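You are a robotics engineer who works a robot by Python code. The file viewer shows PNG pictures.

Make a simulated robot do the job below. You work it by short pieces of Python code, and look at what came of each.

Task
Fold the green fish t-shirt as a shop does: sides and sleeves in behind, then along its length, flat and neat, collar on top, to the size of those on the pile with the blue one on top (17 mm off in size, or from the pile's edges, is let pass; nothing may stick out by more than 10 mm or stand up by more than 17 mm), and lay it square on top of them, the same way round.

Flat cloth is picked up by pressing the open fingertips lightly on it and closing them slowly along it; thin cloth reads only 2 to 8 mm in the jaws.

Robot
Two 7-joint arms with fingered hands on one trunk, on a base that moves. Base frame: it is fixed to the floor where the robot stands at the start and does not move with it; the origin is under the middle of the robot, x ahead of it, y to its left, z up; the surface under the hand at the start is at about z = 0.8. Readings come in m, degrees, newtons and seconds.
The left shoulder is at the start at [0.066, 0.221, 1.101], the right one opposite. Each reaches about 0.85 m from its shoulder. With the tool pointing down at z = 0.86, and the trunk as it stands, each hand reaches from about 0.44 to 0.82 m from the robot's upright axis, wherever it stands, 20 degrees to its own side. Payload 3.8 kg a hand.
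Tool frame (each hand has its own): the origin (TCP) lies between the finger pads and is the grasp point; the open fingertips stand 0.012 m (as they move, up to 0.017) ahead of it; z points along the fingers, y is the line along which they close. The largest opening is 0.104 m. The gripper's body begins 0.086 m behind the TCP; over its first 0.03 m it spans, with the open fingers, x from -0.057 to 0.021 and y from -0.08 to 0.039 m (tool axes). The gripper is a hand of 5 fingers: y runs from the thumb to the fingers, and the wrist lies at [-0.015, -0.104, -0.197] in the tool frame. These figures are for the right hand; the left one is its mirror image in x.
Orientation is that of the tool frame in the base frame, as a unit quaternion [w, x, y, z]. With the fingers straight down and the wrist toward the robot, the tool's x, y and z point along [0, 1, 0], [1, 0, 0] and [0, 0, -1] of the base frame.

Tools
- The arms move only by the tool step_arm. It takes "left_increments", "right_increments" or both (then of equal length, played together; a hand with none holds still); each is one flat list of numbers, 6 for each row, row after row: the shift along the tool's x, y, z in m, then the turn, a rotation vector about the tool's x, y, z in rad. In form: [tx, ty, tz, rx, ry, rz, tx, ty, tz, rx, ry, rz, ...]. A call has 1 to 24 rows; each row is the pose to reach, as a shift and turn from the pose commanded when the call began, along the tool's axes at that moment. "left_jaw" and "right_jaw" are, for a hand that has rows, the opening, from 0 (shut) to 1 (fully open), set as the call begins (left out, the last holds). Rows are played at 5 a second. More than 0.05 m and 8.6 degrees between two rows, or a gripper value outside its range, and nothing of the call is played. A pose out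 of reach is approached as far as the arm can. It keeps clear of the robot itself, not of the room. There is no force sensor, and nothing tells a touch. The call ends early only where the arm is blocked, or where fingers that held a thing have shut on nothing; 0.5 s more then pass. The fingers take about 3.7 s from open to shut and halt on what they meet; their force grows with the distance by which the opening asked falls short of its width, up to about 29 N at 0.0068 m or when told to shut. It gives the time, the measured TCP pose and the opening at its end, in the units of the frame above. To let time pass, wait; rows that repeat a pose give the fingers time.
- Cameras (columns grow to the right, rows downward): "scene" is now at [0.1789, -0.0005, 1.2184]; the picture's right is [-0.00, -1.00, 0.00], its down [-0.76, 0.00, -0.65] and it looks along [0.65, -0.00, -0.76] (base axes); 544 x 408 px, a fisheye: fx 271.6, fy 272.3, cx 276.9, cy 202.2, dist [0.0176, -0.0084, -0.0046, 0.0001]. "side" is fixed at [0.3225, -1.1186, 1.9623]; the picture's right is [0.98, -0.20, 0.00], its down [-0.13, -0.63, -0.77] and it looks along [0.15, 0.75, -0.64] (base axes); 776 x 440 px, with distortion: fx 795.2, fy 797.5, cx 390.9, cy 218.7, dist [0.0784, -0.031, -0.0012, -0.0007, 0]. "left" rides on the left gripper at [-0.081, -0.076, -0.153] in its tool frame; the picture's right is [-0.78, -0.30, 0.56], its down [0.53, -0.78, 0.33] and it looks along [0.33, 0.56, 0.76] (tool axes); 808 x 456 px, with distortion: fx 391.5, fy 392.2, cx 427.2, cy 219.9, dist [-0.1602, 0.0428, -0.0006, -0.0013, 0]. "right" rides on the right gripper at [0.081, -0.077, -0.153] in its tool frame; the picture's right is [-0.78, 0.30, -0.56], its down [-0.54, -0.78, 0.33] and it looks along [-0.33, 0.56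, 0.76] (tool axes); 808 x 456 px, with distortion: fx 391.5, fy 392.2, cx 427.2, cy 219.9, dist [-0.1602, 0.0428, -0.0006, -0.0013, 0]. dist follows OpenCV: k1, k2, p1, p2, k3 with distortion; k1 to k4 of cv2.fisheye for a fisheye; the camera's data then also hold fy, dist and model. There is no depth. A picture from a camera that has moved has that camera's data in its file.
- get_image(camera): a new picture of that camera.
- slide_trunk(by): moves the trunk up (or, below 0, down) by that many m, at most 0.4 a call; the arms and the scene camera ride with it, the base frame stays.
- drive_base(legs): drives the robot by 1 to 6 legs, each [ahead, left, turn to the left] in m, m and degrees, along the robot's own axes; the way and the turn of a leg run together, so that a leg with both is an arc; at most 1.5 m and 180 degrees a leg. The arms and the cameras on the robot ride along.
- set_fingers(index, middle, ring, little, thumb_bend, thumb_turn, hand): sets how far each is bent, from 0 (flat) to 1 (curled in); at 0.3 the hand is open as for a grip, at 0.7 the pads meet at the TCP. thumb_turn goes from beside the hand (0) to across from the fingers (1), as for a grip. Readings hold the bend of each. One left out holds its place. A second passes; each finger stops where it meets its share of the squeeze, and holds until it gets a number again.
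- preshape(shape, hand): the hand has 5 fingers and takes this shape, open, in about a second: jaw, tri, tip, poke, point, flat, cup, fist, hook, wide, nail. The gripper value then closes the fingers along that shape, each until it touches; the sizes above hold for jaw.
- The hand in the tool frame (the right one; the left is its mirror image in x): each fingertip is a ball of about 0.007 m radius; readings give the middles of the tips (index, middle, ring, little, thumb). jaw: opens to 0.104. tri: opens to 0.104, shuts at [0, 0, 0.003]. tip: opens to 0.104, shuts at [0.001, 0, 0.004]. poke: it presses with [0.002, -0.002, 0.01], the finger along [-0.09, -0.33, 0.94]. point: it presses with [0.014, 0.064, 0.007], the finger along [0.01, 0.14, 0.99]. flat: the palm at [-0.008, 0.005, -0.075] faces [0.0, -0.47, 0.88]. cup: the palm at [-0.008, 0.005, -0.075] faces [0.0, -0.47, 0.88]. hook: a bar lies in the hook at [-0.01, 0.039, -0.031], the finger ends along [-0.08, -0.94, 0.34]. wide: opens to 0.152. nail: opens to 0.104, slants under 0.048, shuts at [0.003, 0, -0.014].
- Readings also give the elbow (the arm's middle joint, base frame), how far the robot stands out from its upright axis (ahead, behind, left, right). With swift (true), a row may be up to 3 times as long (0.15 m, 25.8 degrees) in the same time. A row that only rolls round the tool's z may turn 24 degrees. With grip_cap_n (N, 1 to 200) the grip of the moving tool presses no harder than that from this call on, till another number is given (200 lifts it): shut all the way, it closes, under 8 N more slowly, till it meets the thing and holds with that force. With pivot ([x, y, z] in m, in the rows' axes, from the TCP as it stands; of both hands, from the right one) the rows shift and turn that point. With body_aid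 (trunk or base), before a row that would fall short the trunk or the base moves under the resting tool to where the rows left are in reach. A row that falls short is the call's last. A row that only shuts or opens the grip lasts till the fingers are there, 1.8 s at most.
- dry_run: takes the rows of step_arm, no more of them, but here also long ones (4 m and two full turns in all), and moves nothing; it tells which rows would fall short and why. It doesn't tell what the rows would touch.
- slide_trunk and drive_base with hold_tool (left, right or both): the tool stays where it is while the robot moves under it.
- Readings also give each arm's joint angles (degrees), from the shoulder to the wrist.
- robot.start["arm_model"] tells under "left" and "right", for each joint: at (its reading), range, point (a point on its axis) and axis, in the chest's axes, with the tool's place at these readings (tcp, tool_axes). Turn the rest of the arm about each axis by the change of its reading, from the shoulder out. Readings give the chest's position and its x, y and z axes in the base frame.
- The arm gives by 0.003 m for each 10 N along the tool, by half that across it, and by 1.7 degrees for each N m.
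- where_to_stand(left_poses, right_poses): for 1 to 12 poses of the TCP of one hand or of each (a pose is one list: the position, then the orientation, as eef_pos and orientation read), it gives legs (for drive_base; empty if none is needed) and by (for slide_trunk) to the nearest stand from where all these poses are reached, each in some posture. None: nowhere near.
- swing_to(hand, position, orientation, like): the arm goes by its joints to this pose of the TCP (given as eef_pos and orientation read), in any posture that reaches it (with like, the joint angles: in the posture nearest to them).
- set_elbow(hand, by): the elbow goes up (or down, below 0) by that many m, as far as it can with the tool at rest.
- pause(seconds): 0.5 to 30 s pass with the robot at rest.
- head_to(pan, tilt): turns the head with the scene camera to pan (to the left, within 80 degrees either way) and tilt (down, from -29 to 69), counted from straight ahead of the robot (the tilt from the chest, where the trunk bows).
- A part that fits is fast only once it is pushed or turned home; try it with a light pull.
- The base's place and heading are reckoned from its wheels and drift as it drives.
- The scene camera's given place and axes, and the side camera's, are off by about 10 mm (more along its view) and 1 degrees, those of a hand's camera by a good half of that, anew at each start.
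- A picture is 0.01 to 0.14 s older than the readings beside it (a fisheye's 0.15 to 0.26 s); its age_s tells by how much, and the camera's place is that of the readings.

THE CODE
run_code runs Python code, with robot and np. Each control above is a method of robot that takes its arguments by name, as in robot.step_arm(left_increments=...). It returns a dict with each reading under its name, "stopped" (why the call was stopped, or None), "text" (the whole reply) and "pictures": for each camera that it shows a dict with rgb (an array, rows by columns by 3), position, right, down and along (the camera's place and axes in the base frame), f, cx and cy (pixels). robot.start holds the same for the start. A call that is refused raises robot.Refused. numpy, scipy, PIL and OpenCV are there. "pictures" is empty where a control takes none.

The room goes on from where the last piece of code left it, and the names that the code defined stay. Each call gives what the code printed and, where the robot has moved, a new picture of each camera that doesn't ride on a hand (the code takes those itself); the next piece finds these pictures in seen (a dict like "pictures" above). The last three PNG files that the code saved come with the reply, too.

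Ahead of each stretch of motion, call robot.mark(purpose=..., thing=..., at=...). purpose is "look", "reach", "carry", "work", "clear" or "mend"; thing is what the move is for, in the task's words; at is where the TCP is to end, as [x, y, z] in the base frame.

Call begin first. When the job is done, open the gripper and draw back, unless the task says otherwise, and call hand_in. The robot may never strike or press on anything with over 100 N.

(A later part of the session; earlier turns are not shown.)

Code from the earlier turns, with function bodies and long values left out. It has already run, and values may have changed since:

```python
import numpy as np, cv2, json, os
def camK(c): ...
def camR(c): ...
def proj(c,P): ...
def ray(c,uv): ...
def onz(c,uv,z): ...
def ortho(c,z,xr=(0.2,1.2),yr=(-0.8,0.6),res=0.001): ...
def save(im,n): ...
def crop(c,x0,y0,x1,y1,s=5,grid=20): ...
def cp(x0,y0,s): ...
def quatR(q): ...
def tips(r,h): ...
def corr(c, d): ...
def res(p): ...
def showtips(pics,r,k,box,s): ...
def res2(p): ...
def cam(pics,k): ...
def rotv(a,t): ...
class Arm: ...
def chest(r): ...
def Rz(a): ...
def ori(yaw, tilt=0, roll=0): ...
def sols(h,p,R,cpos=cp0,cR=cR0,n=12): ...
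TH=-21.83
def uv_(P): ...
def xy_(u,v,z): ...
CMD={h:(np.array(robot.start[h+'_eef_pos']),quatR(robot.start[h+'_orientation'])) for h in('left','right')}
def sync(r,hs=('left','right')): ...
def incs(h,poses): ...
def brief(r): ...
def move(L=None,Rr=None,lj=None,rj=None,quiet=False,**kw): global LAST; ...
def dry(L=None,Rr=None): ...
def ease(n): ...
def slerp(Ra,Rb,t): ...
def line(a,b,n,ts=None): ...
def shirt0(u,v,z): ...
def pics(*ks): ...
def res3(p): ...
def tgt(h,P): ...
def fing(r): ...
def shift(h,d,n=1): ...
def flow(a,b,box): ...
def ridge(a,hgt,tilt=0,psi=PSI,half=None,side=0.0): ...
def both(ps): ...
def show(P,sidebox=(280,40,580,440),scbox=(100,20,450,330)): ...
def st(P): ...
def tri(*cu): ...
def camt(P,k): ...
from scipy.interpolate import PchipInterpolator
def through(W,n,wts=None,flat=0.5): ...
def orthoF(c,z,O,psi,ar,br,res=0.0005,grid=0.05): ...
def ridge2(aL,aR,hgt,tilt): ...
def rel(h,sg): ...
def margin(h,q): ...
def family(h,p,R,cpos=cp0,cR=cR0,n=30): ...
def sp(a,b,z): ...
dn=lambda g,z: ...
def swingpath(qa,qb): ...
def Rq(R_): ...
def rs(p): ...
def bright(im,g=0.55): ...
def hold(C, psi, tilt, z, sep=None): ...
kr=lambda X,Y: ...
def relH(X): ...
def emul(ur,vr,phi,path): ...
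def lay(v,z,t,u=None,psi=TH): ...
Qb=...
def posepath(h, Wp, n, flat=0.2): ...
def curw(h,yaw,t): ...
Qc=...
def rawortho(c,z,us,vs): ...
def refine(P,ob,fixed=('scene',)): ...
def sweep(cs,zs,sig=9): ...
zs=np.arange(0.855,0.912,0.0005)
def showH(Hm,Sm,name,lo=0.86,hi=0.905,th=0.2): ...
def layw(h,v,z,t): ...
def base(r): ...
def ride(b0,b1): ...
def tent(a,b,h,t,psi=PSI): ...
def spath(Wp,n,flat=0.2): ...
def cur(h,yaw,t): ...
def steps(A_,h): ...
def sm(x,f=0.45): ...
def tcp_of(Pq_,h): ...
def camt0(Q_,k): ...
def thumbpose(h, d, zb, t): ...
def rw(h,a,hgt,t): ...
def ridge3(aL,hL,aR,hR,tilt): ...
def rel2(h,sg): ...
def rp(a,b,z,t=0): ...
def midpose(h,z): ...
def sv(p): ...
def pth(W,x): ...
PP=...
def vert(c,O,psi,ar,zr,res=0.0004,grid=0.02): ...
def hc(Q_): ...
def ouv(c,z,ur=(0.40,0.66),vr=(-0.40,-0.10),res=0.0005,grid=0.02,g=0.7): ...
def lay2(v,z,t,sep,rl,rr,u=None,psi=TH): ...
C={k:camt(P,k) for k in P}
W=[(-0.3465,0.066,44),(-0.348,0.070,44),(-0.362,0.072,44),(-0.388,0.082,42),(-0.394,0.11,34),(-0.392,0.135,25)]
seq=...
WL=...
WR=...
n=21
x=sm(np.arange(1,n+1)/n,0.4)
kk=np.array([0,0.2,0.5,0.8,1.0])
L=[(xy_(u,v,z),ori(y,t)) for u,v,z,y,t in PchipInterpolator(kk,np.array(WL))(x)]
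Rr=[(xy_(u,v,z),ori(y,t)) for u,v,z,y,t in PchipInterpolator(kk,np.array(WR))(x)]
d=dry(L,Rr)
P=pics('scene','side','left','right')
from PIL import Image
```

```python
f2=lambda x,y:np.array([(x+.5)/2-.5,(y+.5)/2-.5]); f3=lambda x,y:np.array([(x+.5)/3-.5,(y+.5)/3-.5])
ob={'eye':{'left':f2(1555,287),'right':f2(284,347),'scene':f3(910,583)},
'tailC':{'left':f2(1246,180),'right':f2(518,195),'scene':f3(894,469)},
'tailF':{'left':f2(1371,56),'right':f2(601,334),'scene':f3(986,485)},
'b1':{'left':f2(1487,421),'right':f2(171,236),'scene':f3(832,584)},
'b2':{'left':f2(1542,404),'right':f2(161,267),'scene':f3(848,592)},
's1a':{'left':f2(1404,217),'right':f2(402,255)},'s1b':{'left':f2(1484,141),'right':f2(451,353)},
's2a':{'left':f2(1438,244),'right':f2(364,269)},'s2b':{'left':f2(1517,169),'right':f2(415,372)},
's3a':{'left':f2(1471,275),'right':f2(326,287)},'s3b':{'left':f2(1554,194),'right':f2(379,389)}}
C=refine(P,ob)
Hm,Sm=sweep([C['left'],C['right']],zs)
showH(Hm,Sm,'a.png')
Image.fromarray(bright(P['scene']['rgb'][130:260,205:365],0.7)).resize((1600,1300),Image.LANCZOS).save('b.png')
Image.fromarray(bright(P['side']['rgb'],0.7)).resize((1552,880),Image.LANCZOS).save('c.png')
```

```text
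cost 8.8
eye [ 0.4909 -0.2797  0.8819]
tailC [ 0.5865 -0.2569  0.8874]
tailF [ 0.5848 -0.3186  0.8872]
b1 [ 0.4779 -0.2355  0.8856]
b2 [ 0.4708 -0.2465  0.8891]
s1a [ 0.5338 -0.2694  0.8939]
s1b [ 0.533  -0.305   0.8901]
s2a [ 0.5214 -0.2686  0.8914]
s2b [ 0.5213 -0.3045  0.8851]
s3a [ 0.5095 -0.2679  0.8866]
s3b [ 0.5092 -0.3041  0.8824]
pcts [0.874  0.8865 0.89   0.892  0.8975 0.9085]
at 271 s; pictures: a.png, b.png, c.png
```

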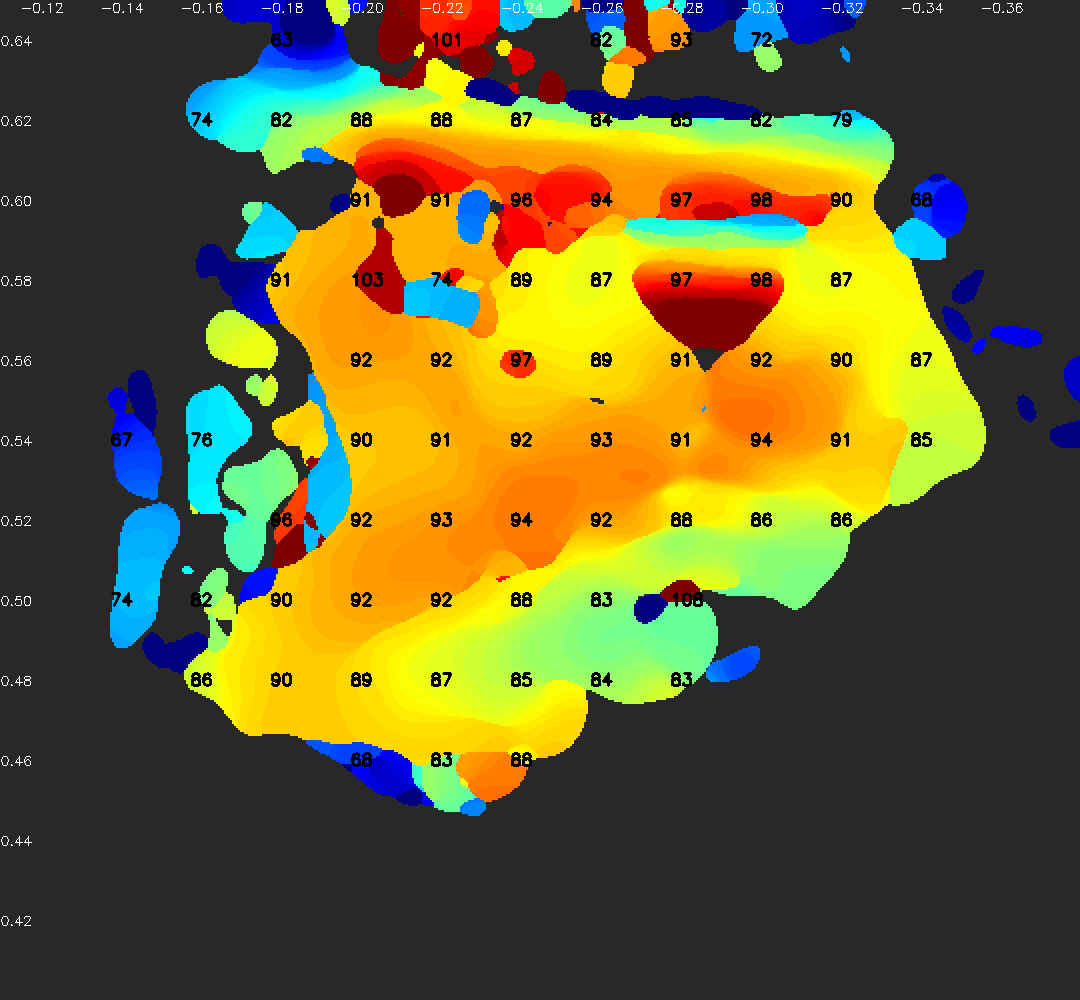

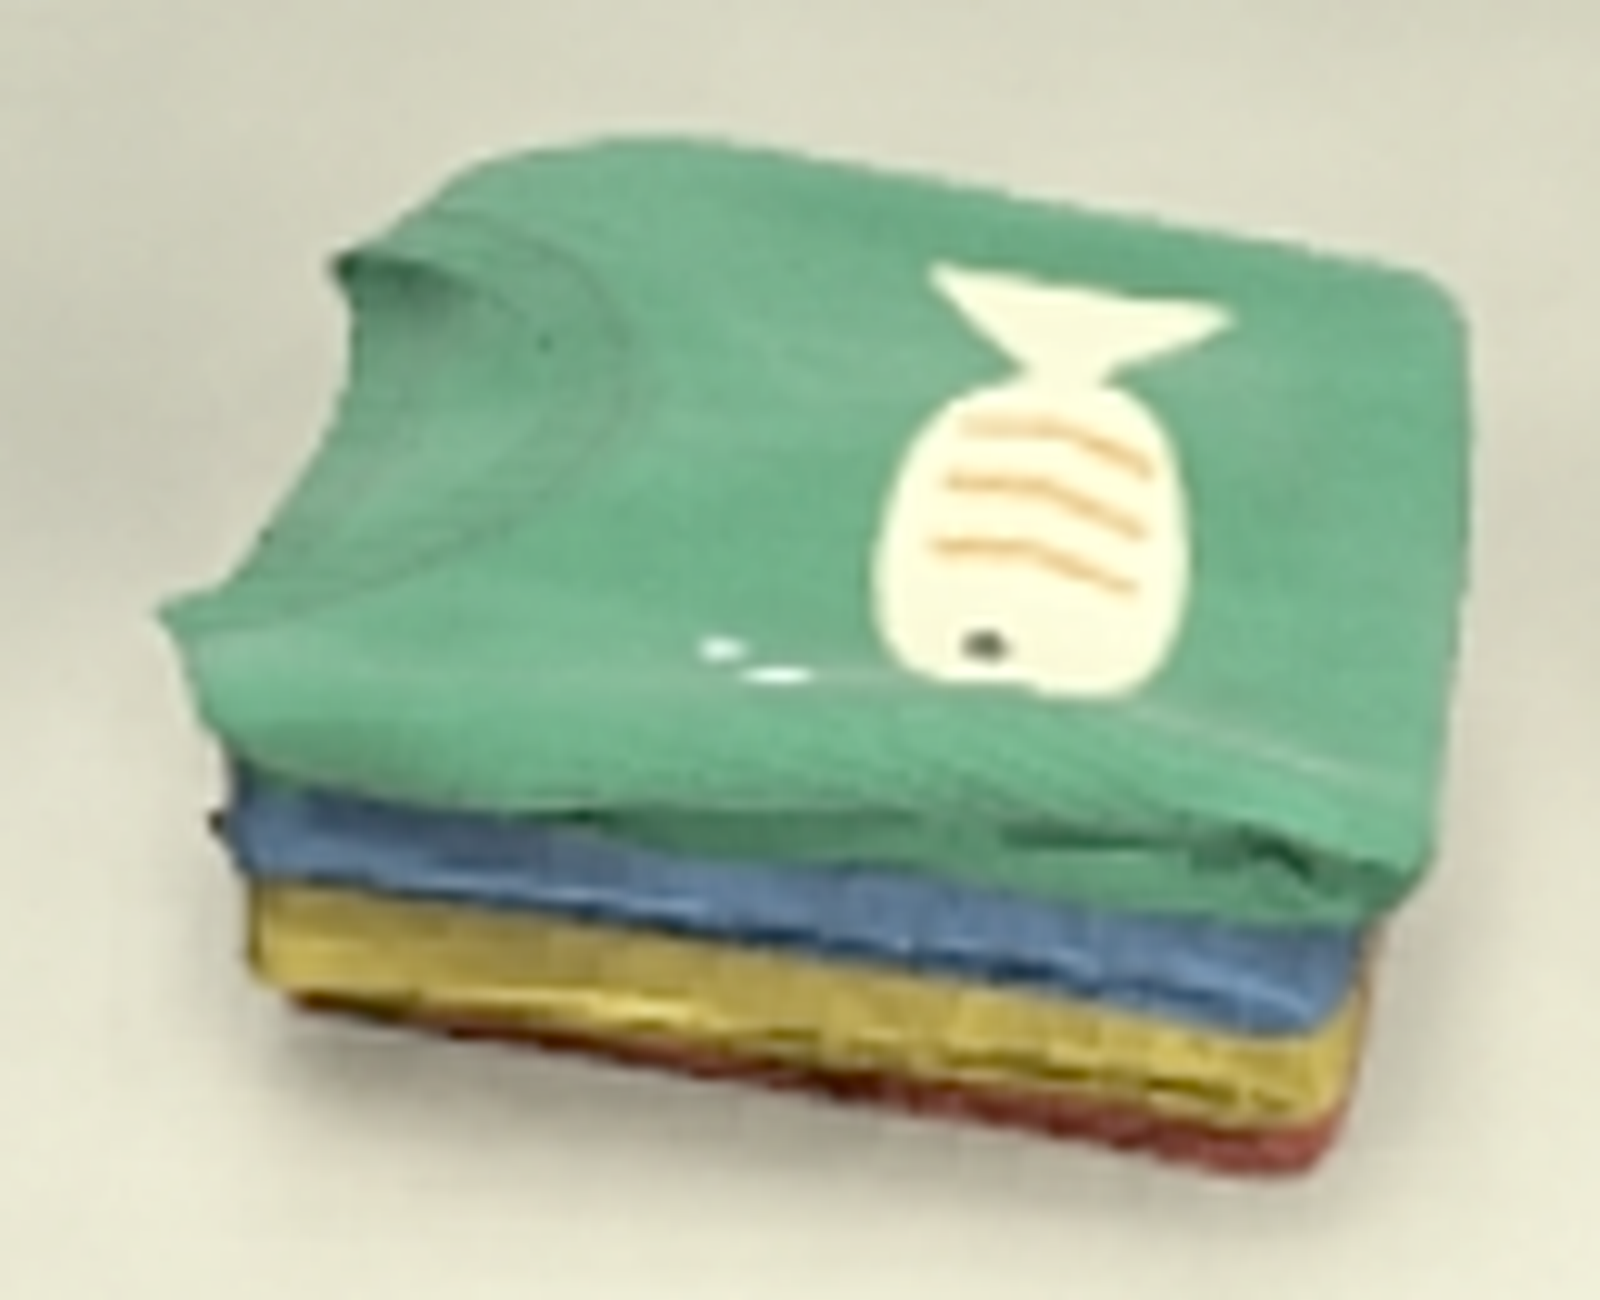

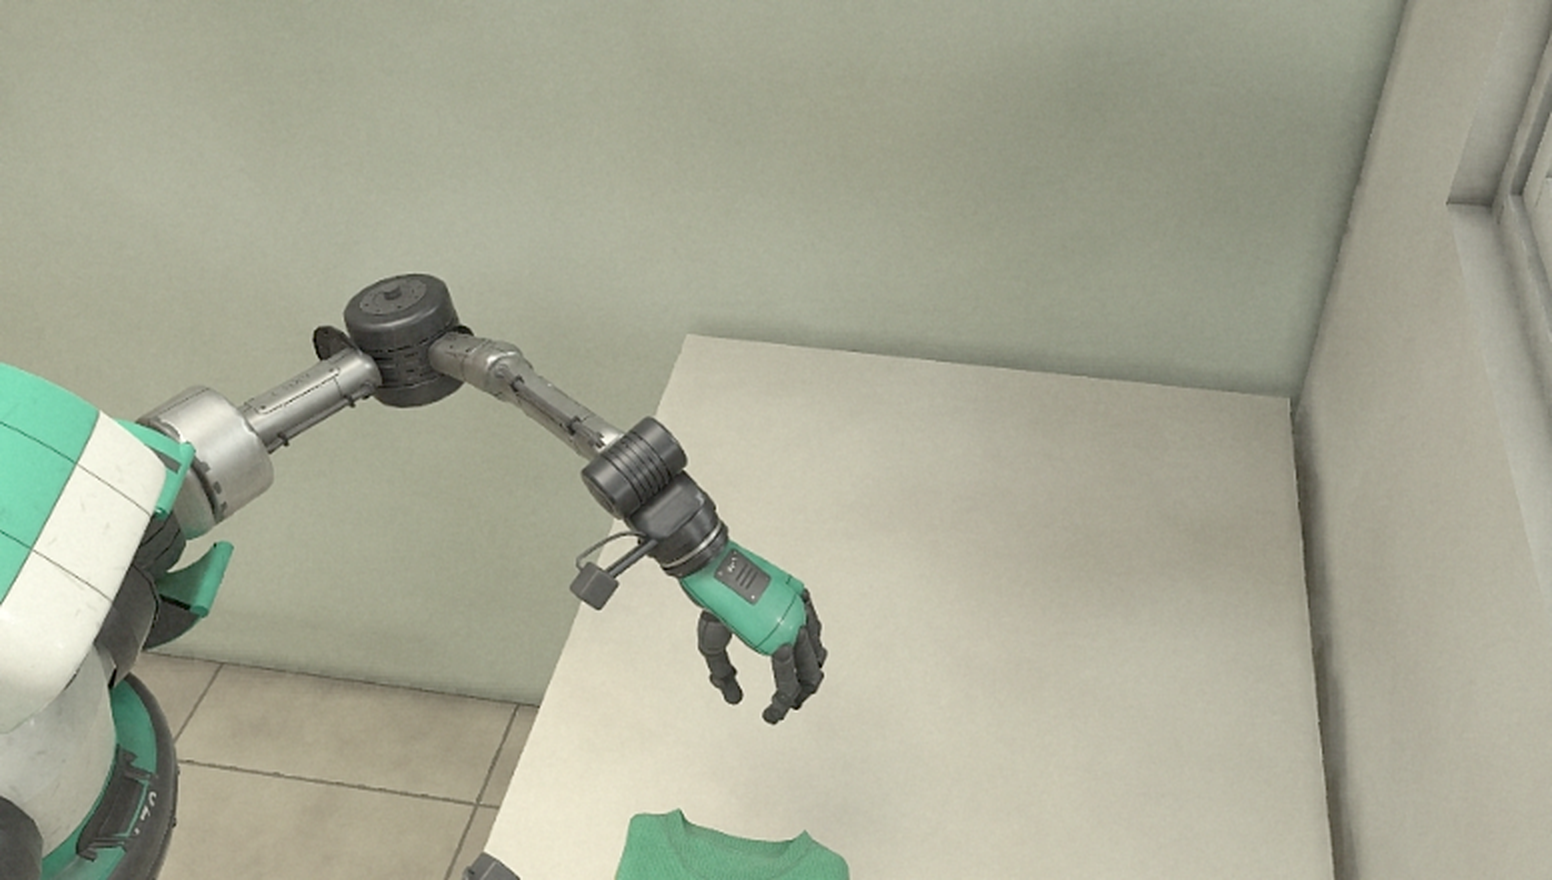

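```python
YW=-83
hov=(xy_(0.512,-0.248,0.862),ori(YW,28))
prs=(xy_(0.512,-0.248,0.806),ori(YW,28))
A=line(CMD['left'],hov,11)
print(steps(A,'left'))
r=dry(L=A+line(hov,prs,4))
n=np.array([0,-.47,.88]); print(hov[1]@n, uv_(hov[0]+hov[1]@np.array([0.008,0.005,-0.075])), uv_(hov[0]+hov[1]@np.array([-0.081,-0.076,-0.153])), uv_(hov[0]+hov[1]@np.array([0.015,-0.104,-0.197])))
print([(j.get('at'),j.get('range')) for j in robot.start['arm_model']['left']['joints']] if 'joints' in robot.start['arm_model']['left'] else robot.start['arm_model']['left'])
```

```text
(np.float64(0.0286), np.float64(7.8))
every row is in reach
left fingertips at the last pose, as now bent (base frame): [[0.378, -0.441, 0.812], [0.395, -0.439, 0.812], [0.412, -0.435, 0.816], [0.425, -0.43, 0.827], [0.381, -0.408, 0.796]]
[-2.25506228e-04  1.83660084e-03 -9.97645516e-01] [ 0.5041584  -0.21716366  0.93056843] [ 0.3740443  -0.16534621  0.96141114] [ 0.43626306 -0.0792991   0.98711563]
{'at': [113.94, 60.42, -66.62, 126.22, 81.4, -98.59, 62.84], 'range': [[-66.0, 170.0], [-23.0, 147.0], [-147.0, 147.0], [2.0, 144.0], [-164.0, 164.0], [-115.0, 115.0], [-172.0, 172.0]], 'point': [[0.0397, 0.1521, 0.0002], [0.0397, 0.2211, 0.0002], [0.0792, 0.2973, 0.0178], [0.1882, 0.4617, 0.0791], [0.2291, 0.3822, 0.1416], [0.2719, 0.1861, 0.2387], [0.313, 0.1863, 0.2022]], 'axis': [[0.0, -1.0, 0.0], [-0.406, 0.0, 0.9139], [-0.4511, -0.8697, -0.2004], [0.6881, -0.1959, -0.6987], [-0.192, 0.8794, -0.4356], [-0.5891, -0.4583, -0.6656], [-0.7475, -0.004, 0.6643]], 'slides': [False, False, False, False, False, False, False], 'tcp': [0.4133, 0.1719, 0.0659], 'tool_axes': [[-0.0043, 1.0, 0.0012], [0.9804, 0.0039, 0.1972], [0.1972, 0.002, -0.9804]]}
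at 271 s; pictures: scene, side
```

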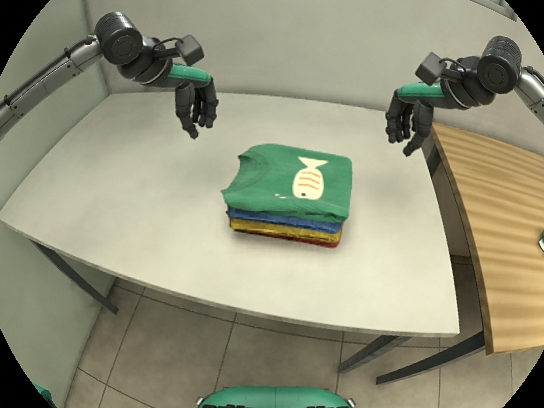

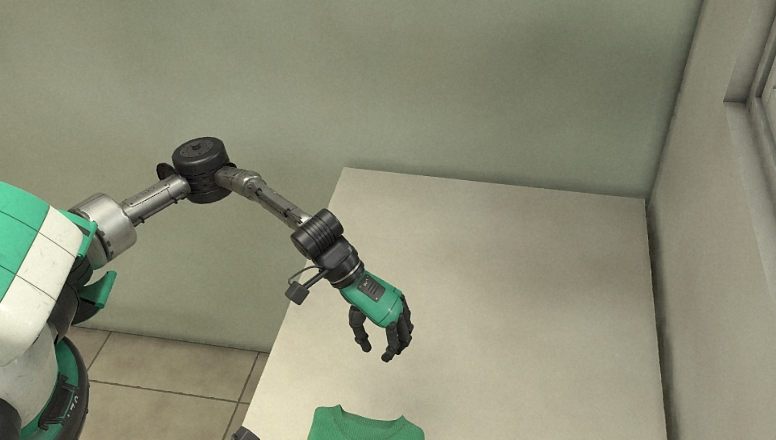

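```python
robot.mark(purpose="reach",thing="green fish t-shirt (to pat it flat)",at=[float(x) for x in hov[0]])
r=robot.preshape(shape='flat',hand='left'); LAST=r
T=np.array(r['left_fingertips']); print(r['left_bend'],r['left_opening'],r['left_shape']); print(T)
print('tips at hover (u,v,z of ball bottoms)'); print((uv_(hov[0]+T@hov[1].T)-[0,0,0.007]).round(4))
Q=pics('scene','left')
Image.fromarray(bright(Q['scene']['rgb'][0:200,60:300],0.7)).resize((1200,1000),Image.LANCZOS).save('a.png')
Image.fromarray(bright(Q['left']['rgb'],0.7)).save('b.png')
```

```text
[0.05, 0.03, 0.05, 0.08, 0.34, 0.16] 0.096 flat
[[-0.0122  0.092  -0.02  ]
 [ 0.0097  0.1021 -0.0146]
 [ 0.032   0.0921 -0.0173]
 [ 0.0548  0.071  -0.0319]
 [-0.046   0.0542 -0.0456]]
tips at hover (u,v,z of ball bottoms)
[[ 0.536  -0.3168  0.9159]
 [ 0.5607 -0.3163  0.9158]
 [ 0.5753 -0.2967  0.9135]
 [ 0.583  -0.2634  0.9165]
 [ 0.4845 -0.2934  0.9207]]
at 272 s; pictures: scene, side, a.png, b.png
```

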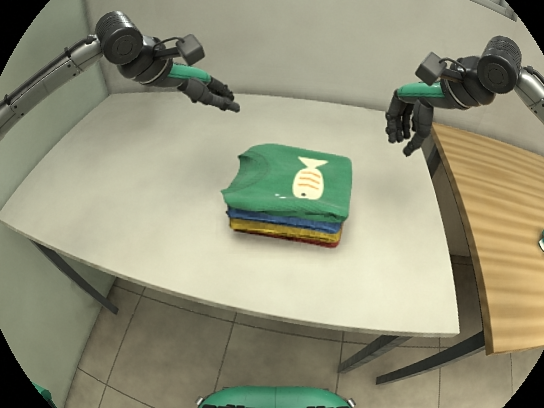

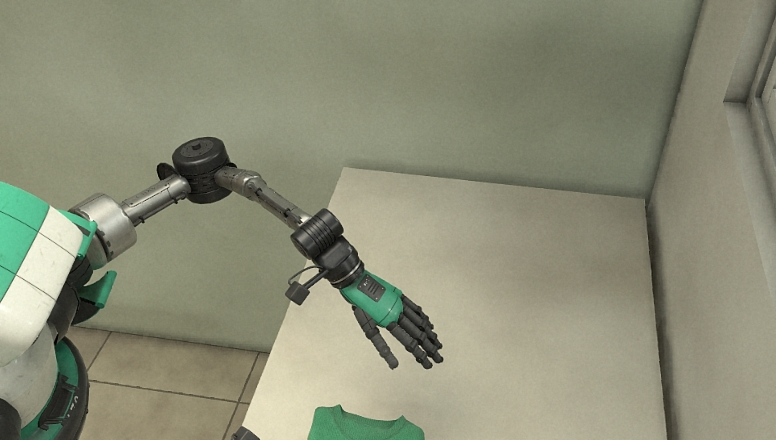

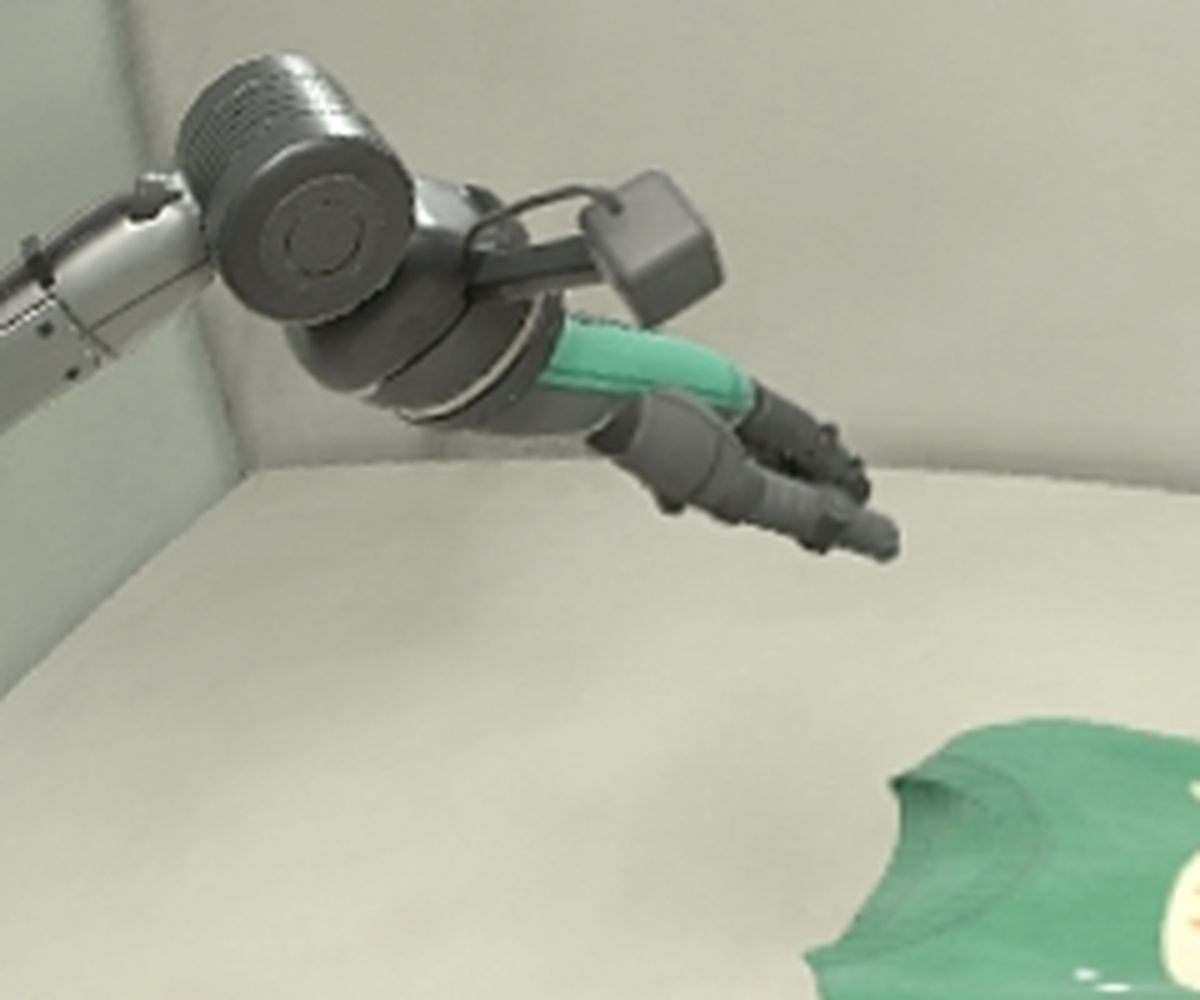

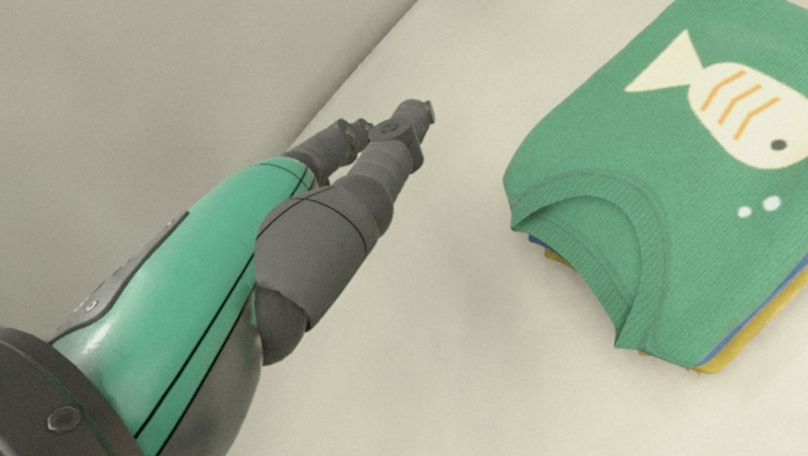

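```python
hov=(xy_(0.506,-0.250,0.866),ori(YW,28))
A=line(CMD['left'],hov,11); print(steps(A,'left'))
r=move(L=A)
T=np.array(r['left_fingertips']); p=np.array(r['left_eef_pos']); R_=quatR(r['left_orientation'])
print((uv_(p+T@R_.T)-[0,0,0.007]).round(4), r['left_bend'])
Q=pics('scene','left','right')
Image.fromarray(bright(Q['scene']['rgb'][70:260,130:380],0.7)).resize((1500,1140),Image.LANCZOS).save('a.png')
Image.fromarray(bright(Q['left']['rgb'],0.7)).resize((1616,912),Image.LANCZOS).save('b.png')
Image.fromarray(bright(Q['right']['rgb'],0.7)).resize((1616,912),Image.LANCZOS).save('c.png')
```

```text
(np.float64(0.0286), np.float64(7.8))
t 274.6 stopped None
left uvz [ 0.5057 -0.2529  0.8683] err [-1.4 -2.6  2.3] [ 0.3 -0.2 -0.2] open 0.096 elbow [0.179 0.128 1.015] q [76.4, 47.2, -77.7, 104.1, 104.7, -28.0, -36.5]
right uvz [ 0.5488 -0.4369  0.976 ] err [-2.5 -3.1  1. ] [0.1 0.2 0.3] open 0.0211 elbow [ 0.28  -0.759  1.09 ] q [92.6, 65.5, -67.8, 116.0, 73.2, -73.3, 33.6]
[[ 0.5303 -0.323   0.928 ]
 [ 0.5549 -0.3227  0.928 ]
 [ 0.5703 -0.3027  0.928 ]
 [ 0.578  -0.2702  0.928 ]
 [ 0.4836 -0.298   0.9291]] [0.01, 0.0, 0.01, 0.0, 0.7, 0.0]
at 275 s; pictures: scene, side, a.png, b.png, c.png
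```

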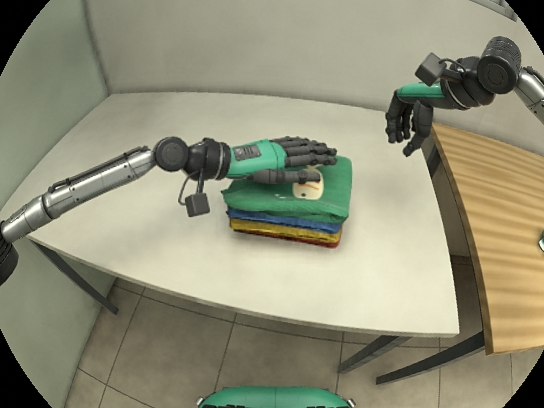

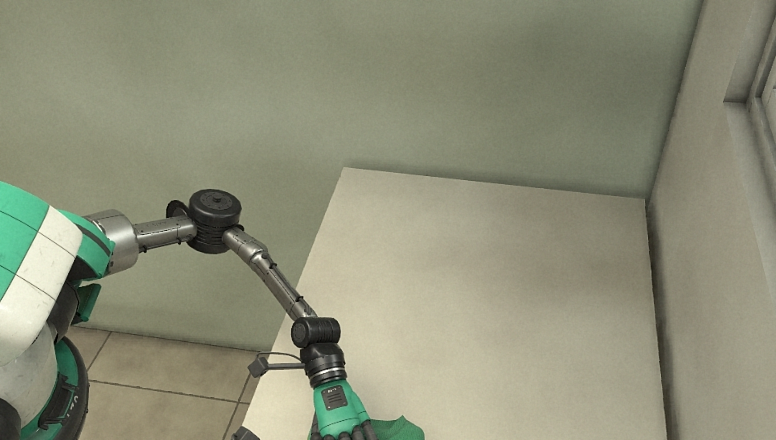

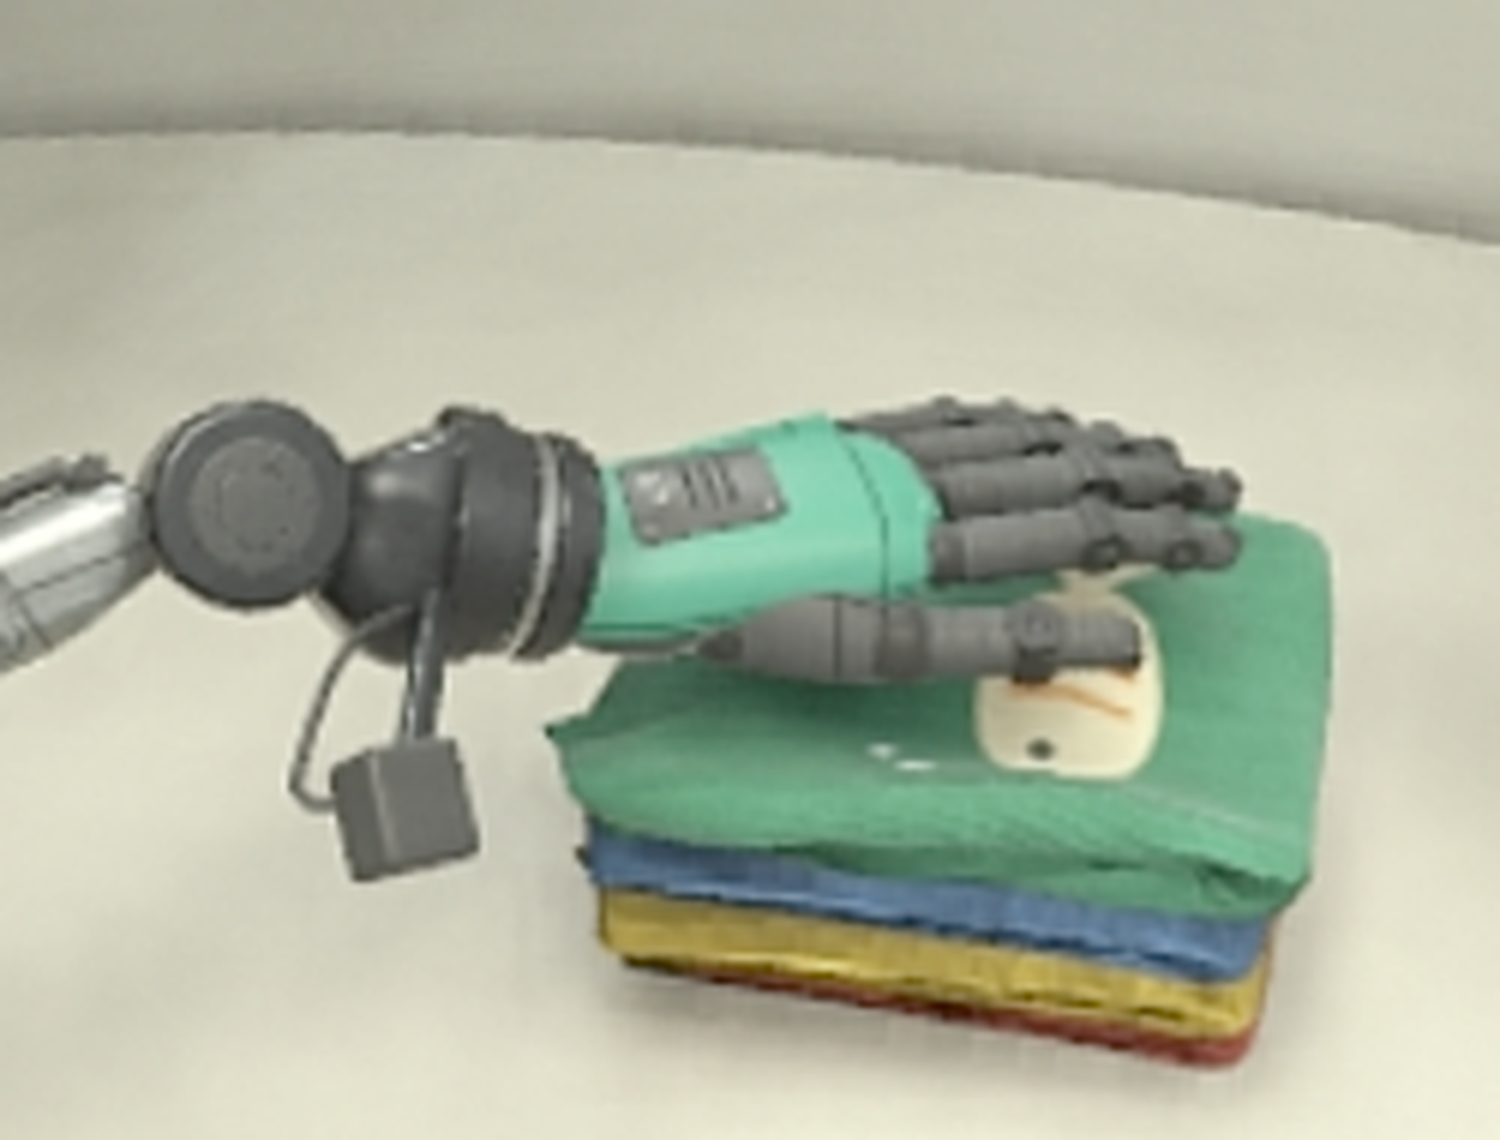

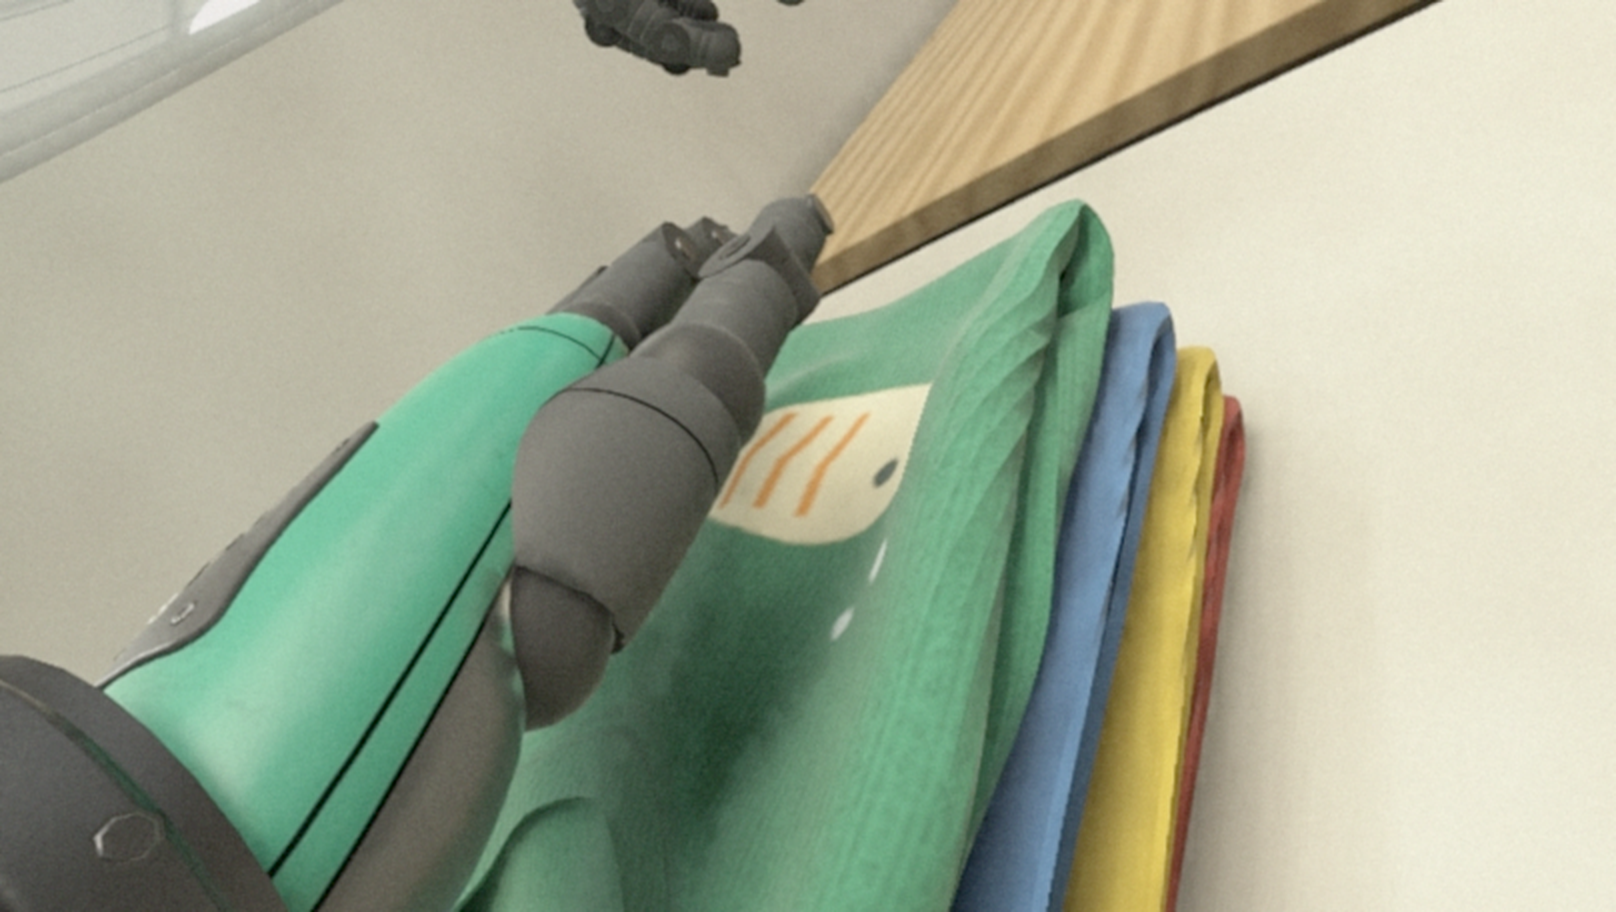

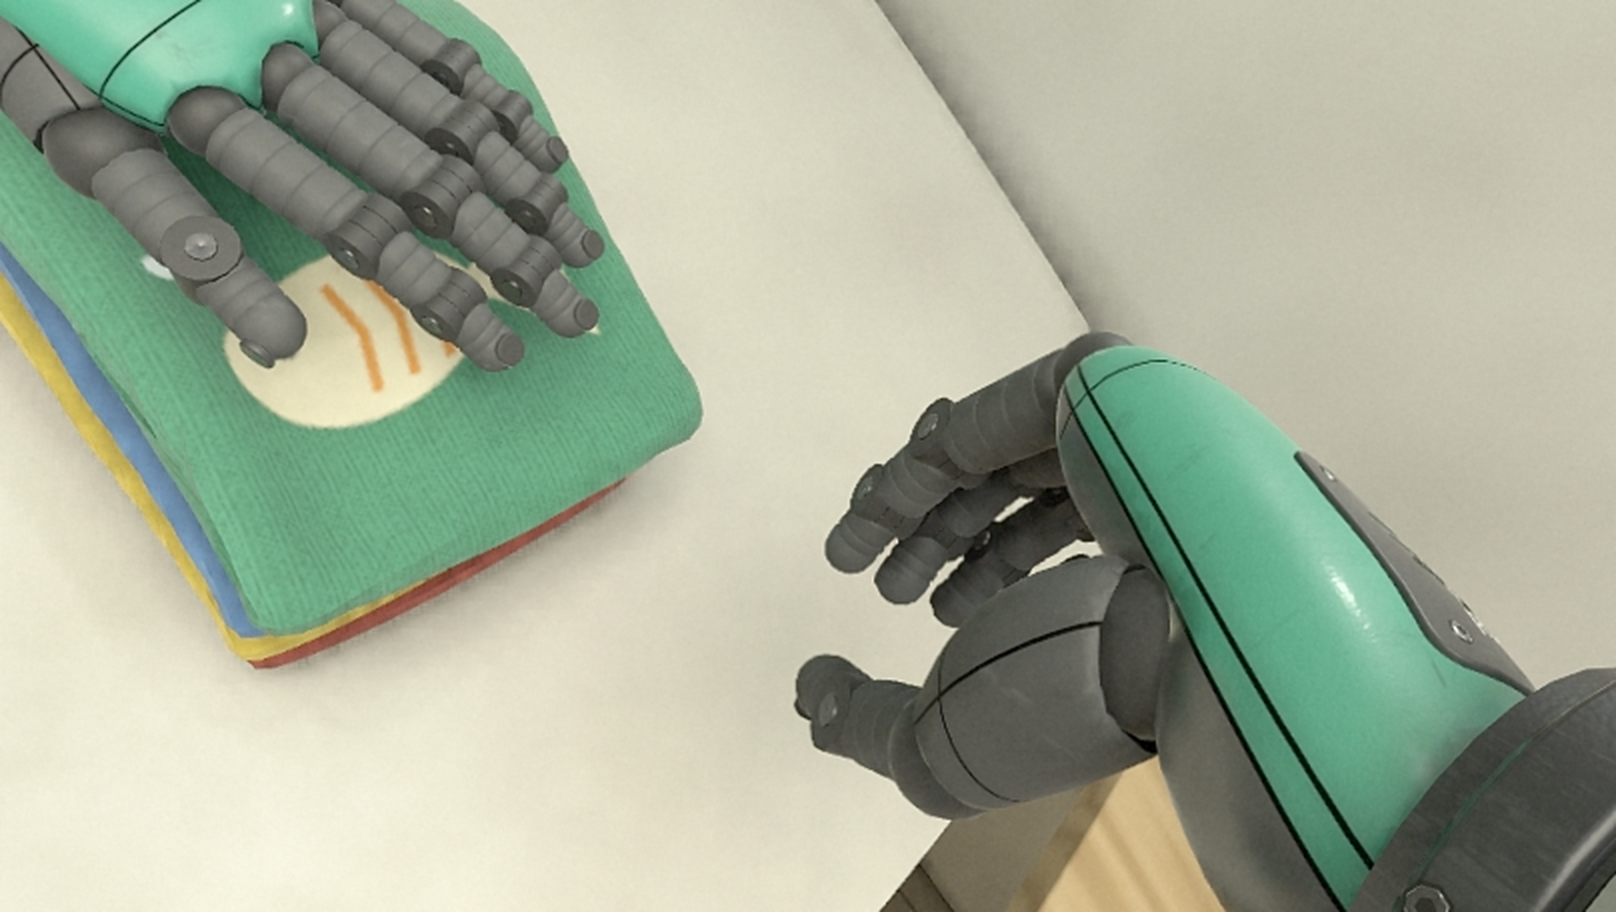

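```python
Qh=Q
f6=lambda x,y:np.array([130+(x+.5)/6-.5,70+(y+.5)/6-.5])
for nme,(a,b) in {'cmc':((560,660),(735,648)),'meta':((625,490),(820,638)),'mcp':((695,392),(905,640)),'tip':((790,228),(1115,640))}.items():
    X=tri((camt(Q,'left'),f2(*a)),(camt(Q,'scene'),f6(*b))); d=np.linalg.norm(X[0]-np.array(Q['left']['position']))
    print(nme,uv_(X[0]).round(4),X[1:],round(d,3))
```

```text
cmc [ 0.466  -0.1971  0.9312] (np.float64(0.0009419962693841711),) 0.108
meta [ 0.4673 -0.2207  0.9366] (np.float64(5.222936168149001e-05),) 0.115
mcp [ 0.4711 -0.2428  0.9355] (np.float64(0.0006995359416016277),) 0.13
tip [ 0.4821 -0.2971  0.9354] (np.float64(0.0006876610813046535),) 0.173
at 275 s; pictures: none, as the robot has not moved
```

```python
d_=np.array([np.cos(np.radians(YW)),np.sin(np.radians(YW)),0]); piv=xy_(0.515,-0.245,0.930)
Rr_=rotv(d_,np.radians(-4))
lev=(piv+Rr_@(hov[0]-piv),Rr_@hov[1])
print('tips levelled',(uv_(lev[0]+T@lev[1].T)-[0,0,0.007]).round(4))
th=xy_(0.467,-0.2207,0.9205); print('thenar',uv_(piv+Rr_@(th-piv)).round(4))
assert (piv+Rr_@(th-piv))[2]>th[2]
dn=lambda z:(lev[0]-[0,0,z],lev[1])
A=[(hov[0]+(lev[0]-hov[0])*0.5-[0,0,0.007],slerp(hov[1],lev[1],0.5)),dn(0.019),dn(0.030),dn(0.039),dn(0.046),dn(0.050),dn(0.051),dn(0.051)]
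robot.mark(purpose="work",thing="green fish t-shirt (pat it flat)",at=[float(x) for x in dn(0.051)[0]])
r=move(L=A)
T2=np.array(r['left_fingertips']); p=np.array(r['left_eef_pos']); R_=quatR(r['left_orientation'])
print((uv_(p+T2@R_.T)-[0,0,0.007]).round(4), r['left_bend'])
Qp=pics('scene','left','right')
robot.mark(purpose="clear",thing="green fish t-shirt",at=[float(x) for x in hov[0]])
r=move(L=[dn(0.046),dn(0.036),dn(0.022),(hov[0]+(lev[0]-hov[0])*0.5-[0,0,0.008],slerp(hov[1],lev[1],0.5)),hov])
Q=pics('scene','left','right')
Image.fromarray(np.hstack([bright(Qp['left']['rgb'],0.7),bright(Qp['right']['rgb'],0.7)])).save('a.png')
Image.fromarray(bright(Q['left']['rgb'],0.7)).resize((1616,912),Image.LANCZOS).save('b.png')
Image.fromarray(bright(Q['right']['rgb'],0.7)).resize((1616,912),Image.LANCZOS).save('c.png')
```

```text
tips levelled [[ 0.5312 -0.3195  0.9277]
 [ 0.5557 -0.3191  0.926 ]
 [ 0.571  -0.2991  0.9244]
 [ 0.5785 -0.2666  0.9226]
 [ 0.4845 -0.2945  0.9307]]
thenar [ 0.4665 -0.221   0.9226]
t 276.7 stopped None
left uvz [ 0.502  -0.2544  0.8184] err [-0.9 -2.   2.5] [-0.2 -0.1 -0.3] open 0.096 elbow [0.176 0.119 0.988] q [69.6, 44.9, -76.8, 98.8, 111.4, -27.3, -45.9]
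right uvz [ 0.5487 -0.4369  0.976 ] err [-2.6 -3.1  1. ] [0.1 0.2 0.4] open 0.0211 elbow [ 0.281 -0.759  1.091] q [92.5, 65.5, -67.9, 116.0, 73.1, -73.2, 33.6]
[[ 0.5306 -0.3217  0.8794]
 [ 0.5553 -0.321   0.8771]
 [ 0.5702 -0.3029  0.8766]
 [ 0.5773 -0.2696  0.8759]
 [ 0.4842 -0.2961  0.8817]] [0.0, 0.0, 0.0, 0.0, 0.7, 0.0]
t 278.5 stopped None
left uvz [ 0.5056 -0.2527  0.8676] err [-1.4 -2.4  1.6] [ 0.1 -0.2 -0.2] open 0.096 elbow [0.179 0.129 1.014] q [76.0, 47.3, -77.5, 104.1, 104.7, -27.9, -36.6]
right uvz [ 0.5489 -0.4368  0.9759] err [-2.4 -3.1  0.9] [0.1 0.2 0.3] open 0.0211 elbow [ 0.281 -0.759  1.091] q [92.5, 65.5, -67.9, 116.0, 73.1, -73.3, 33.6]
at 279 s; pictures: scene, side, a.png, b.png, c.png
```

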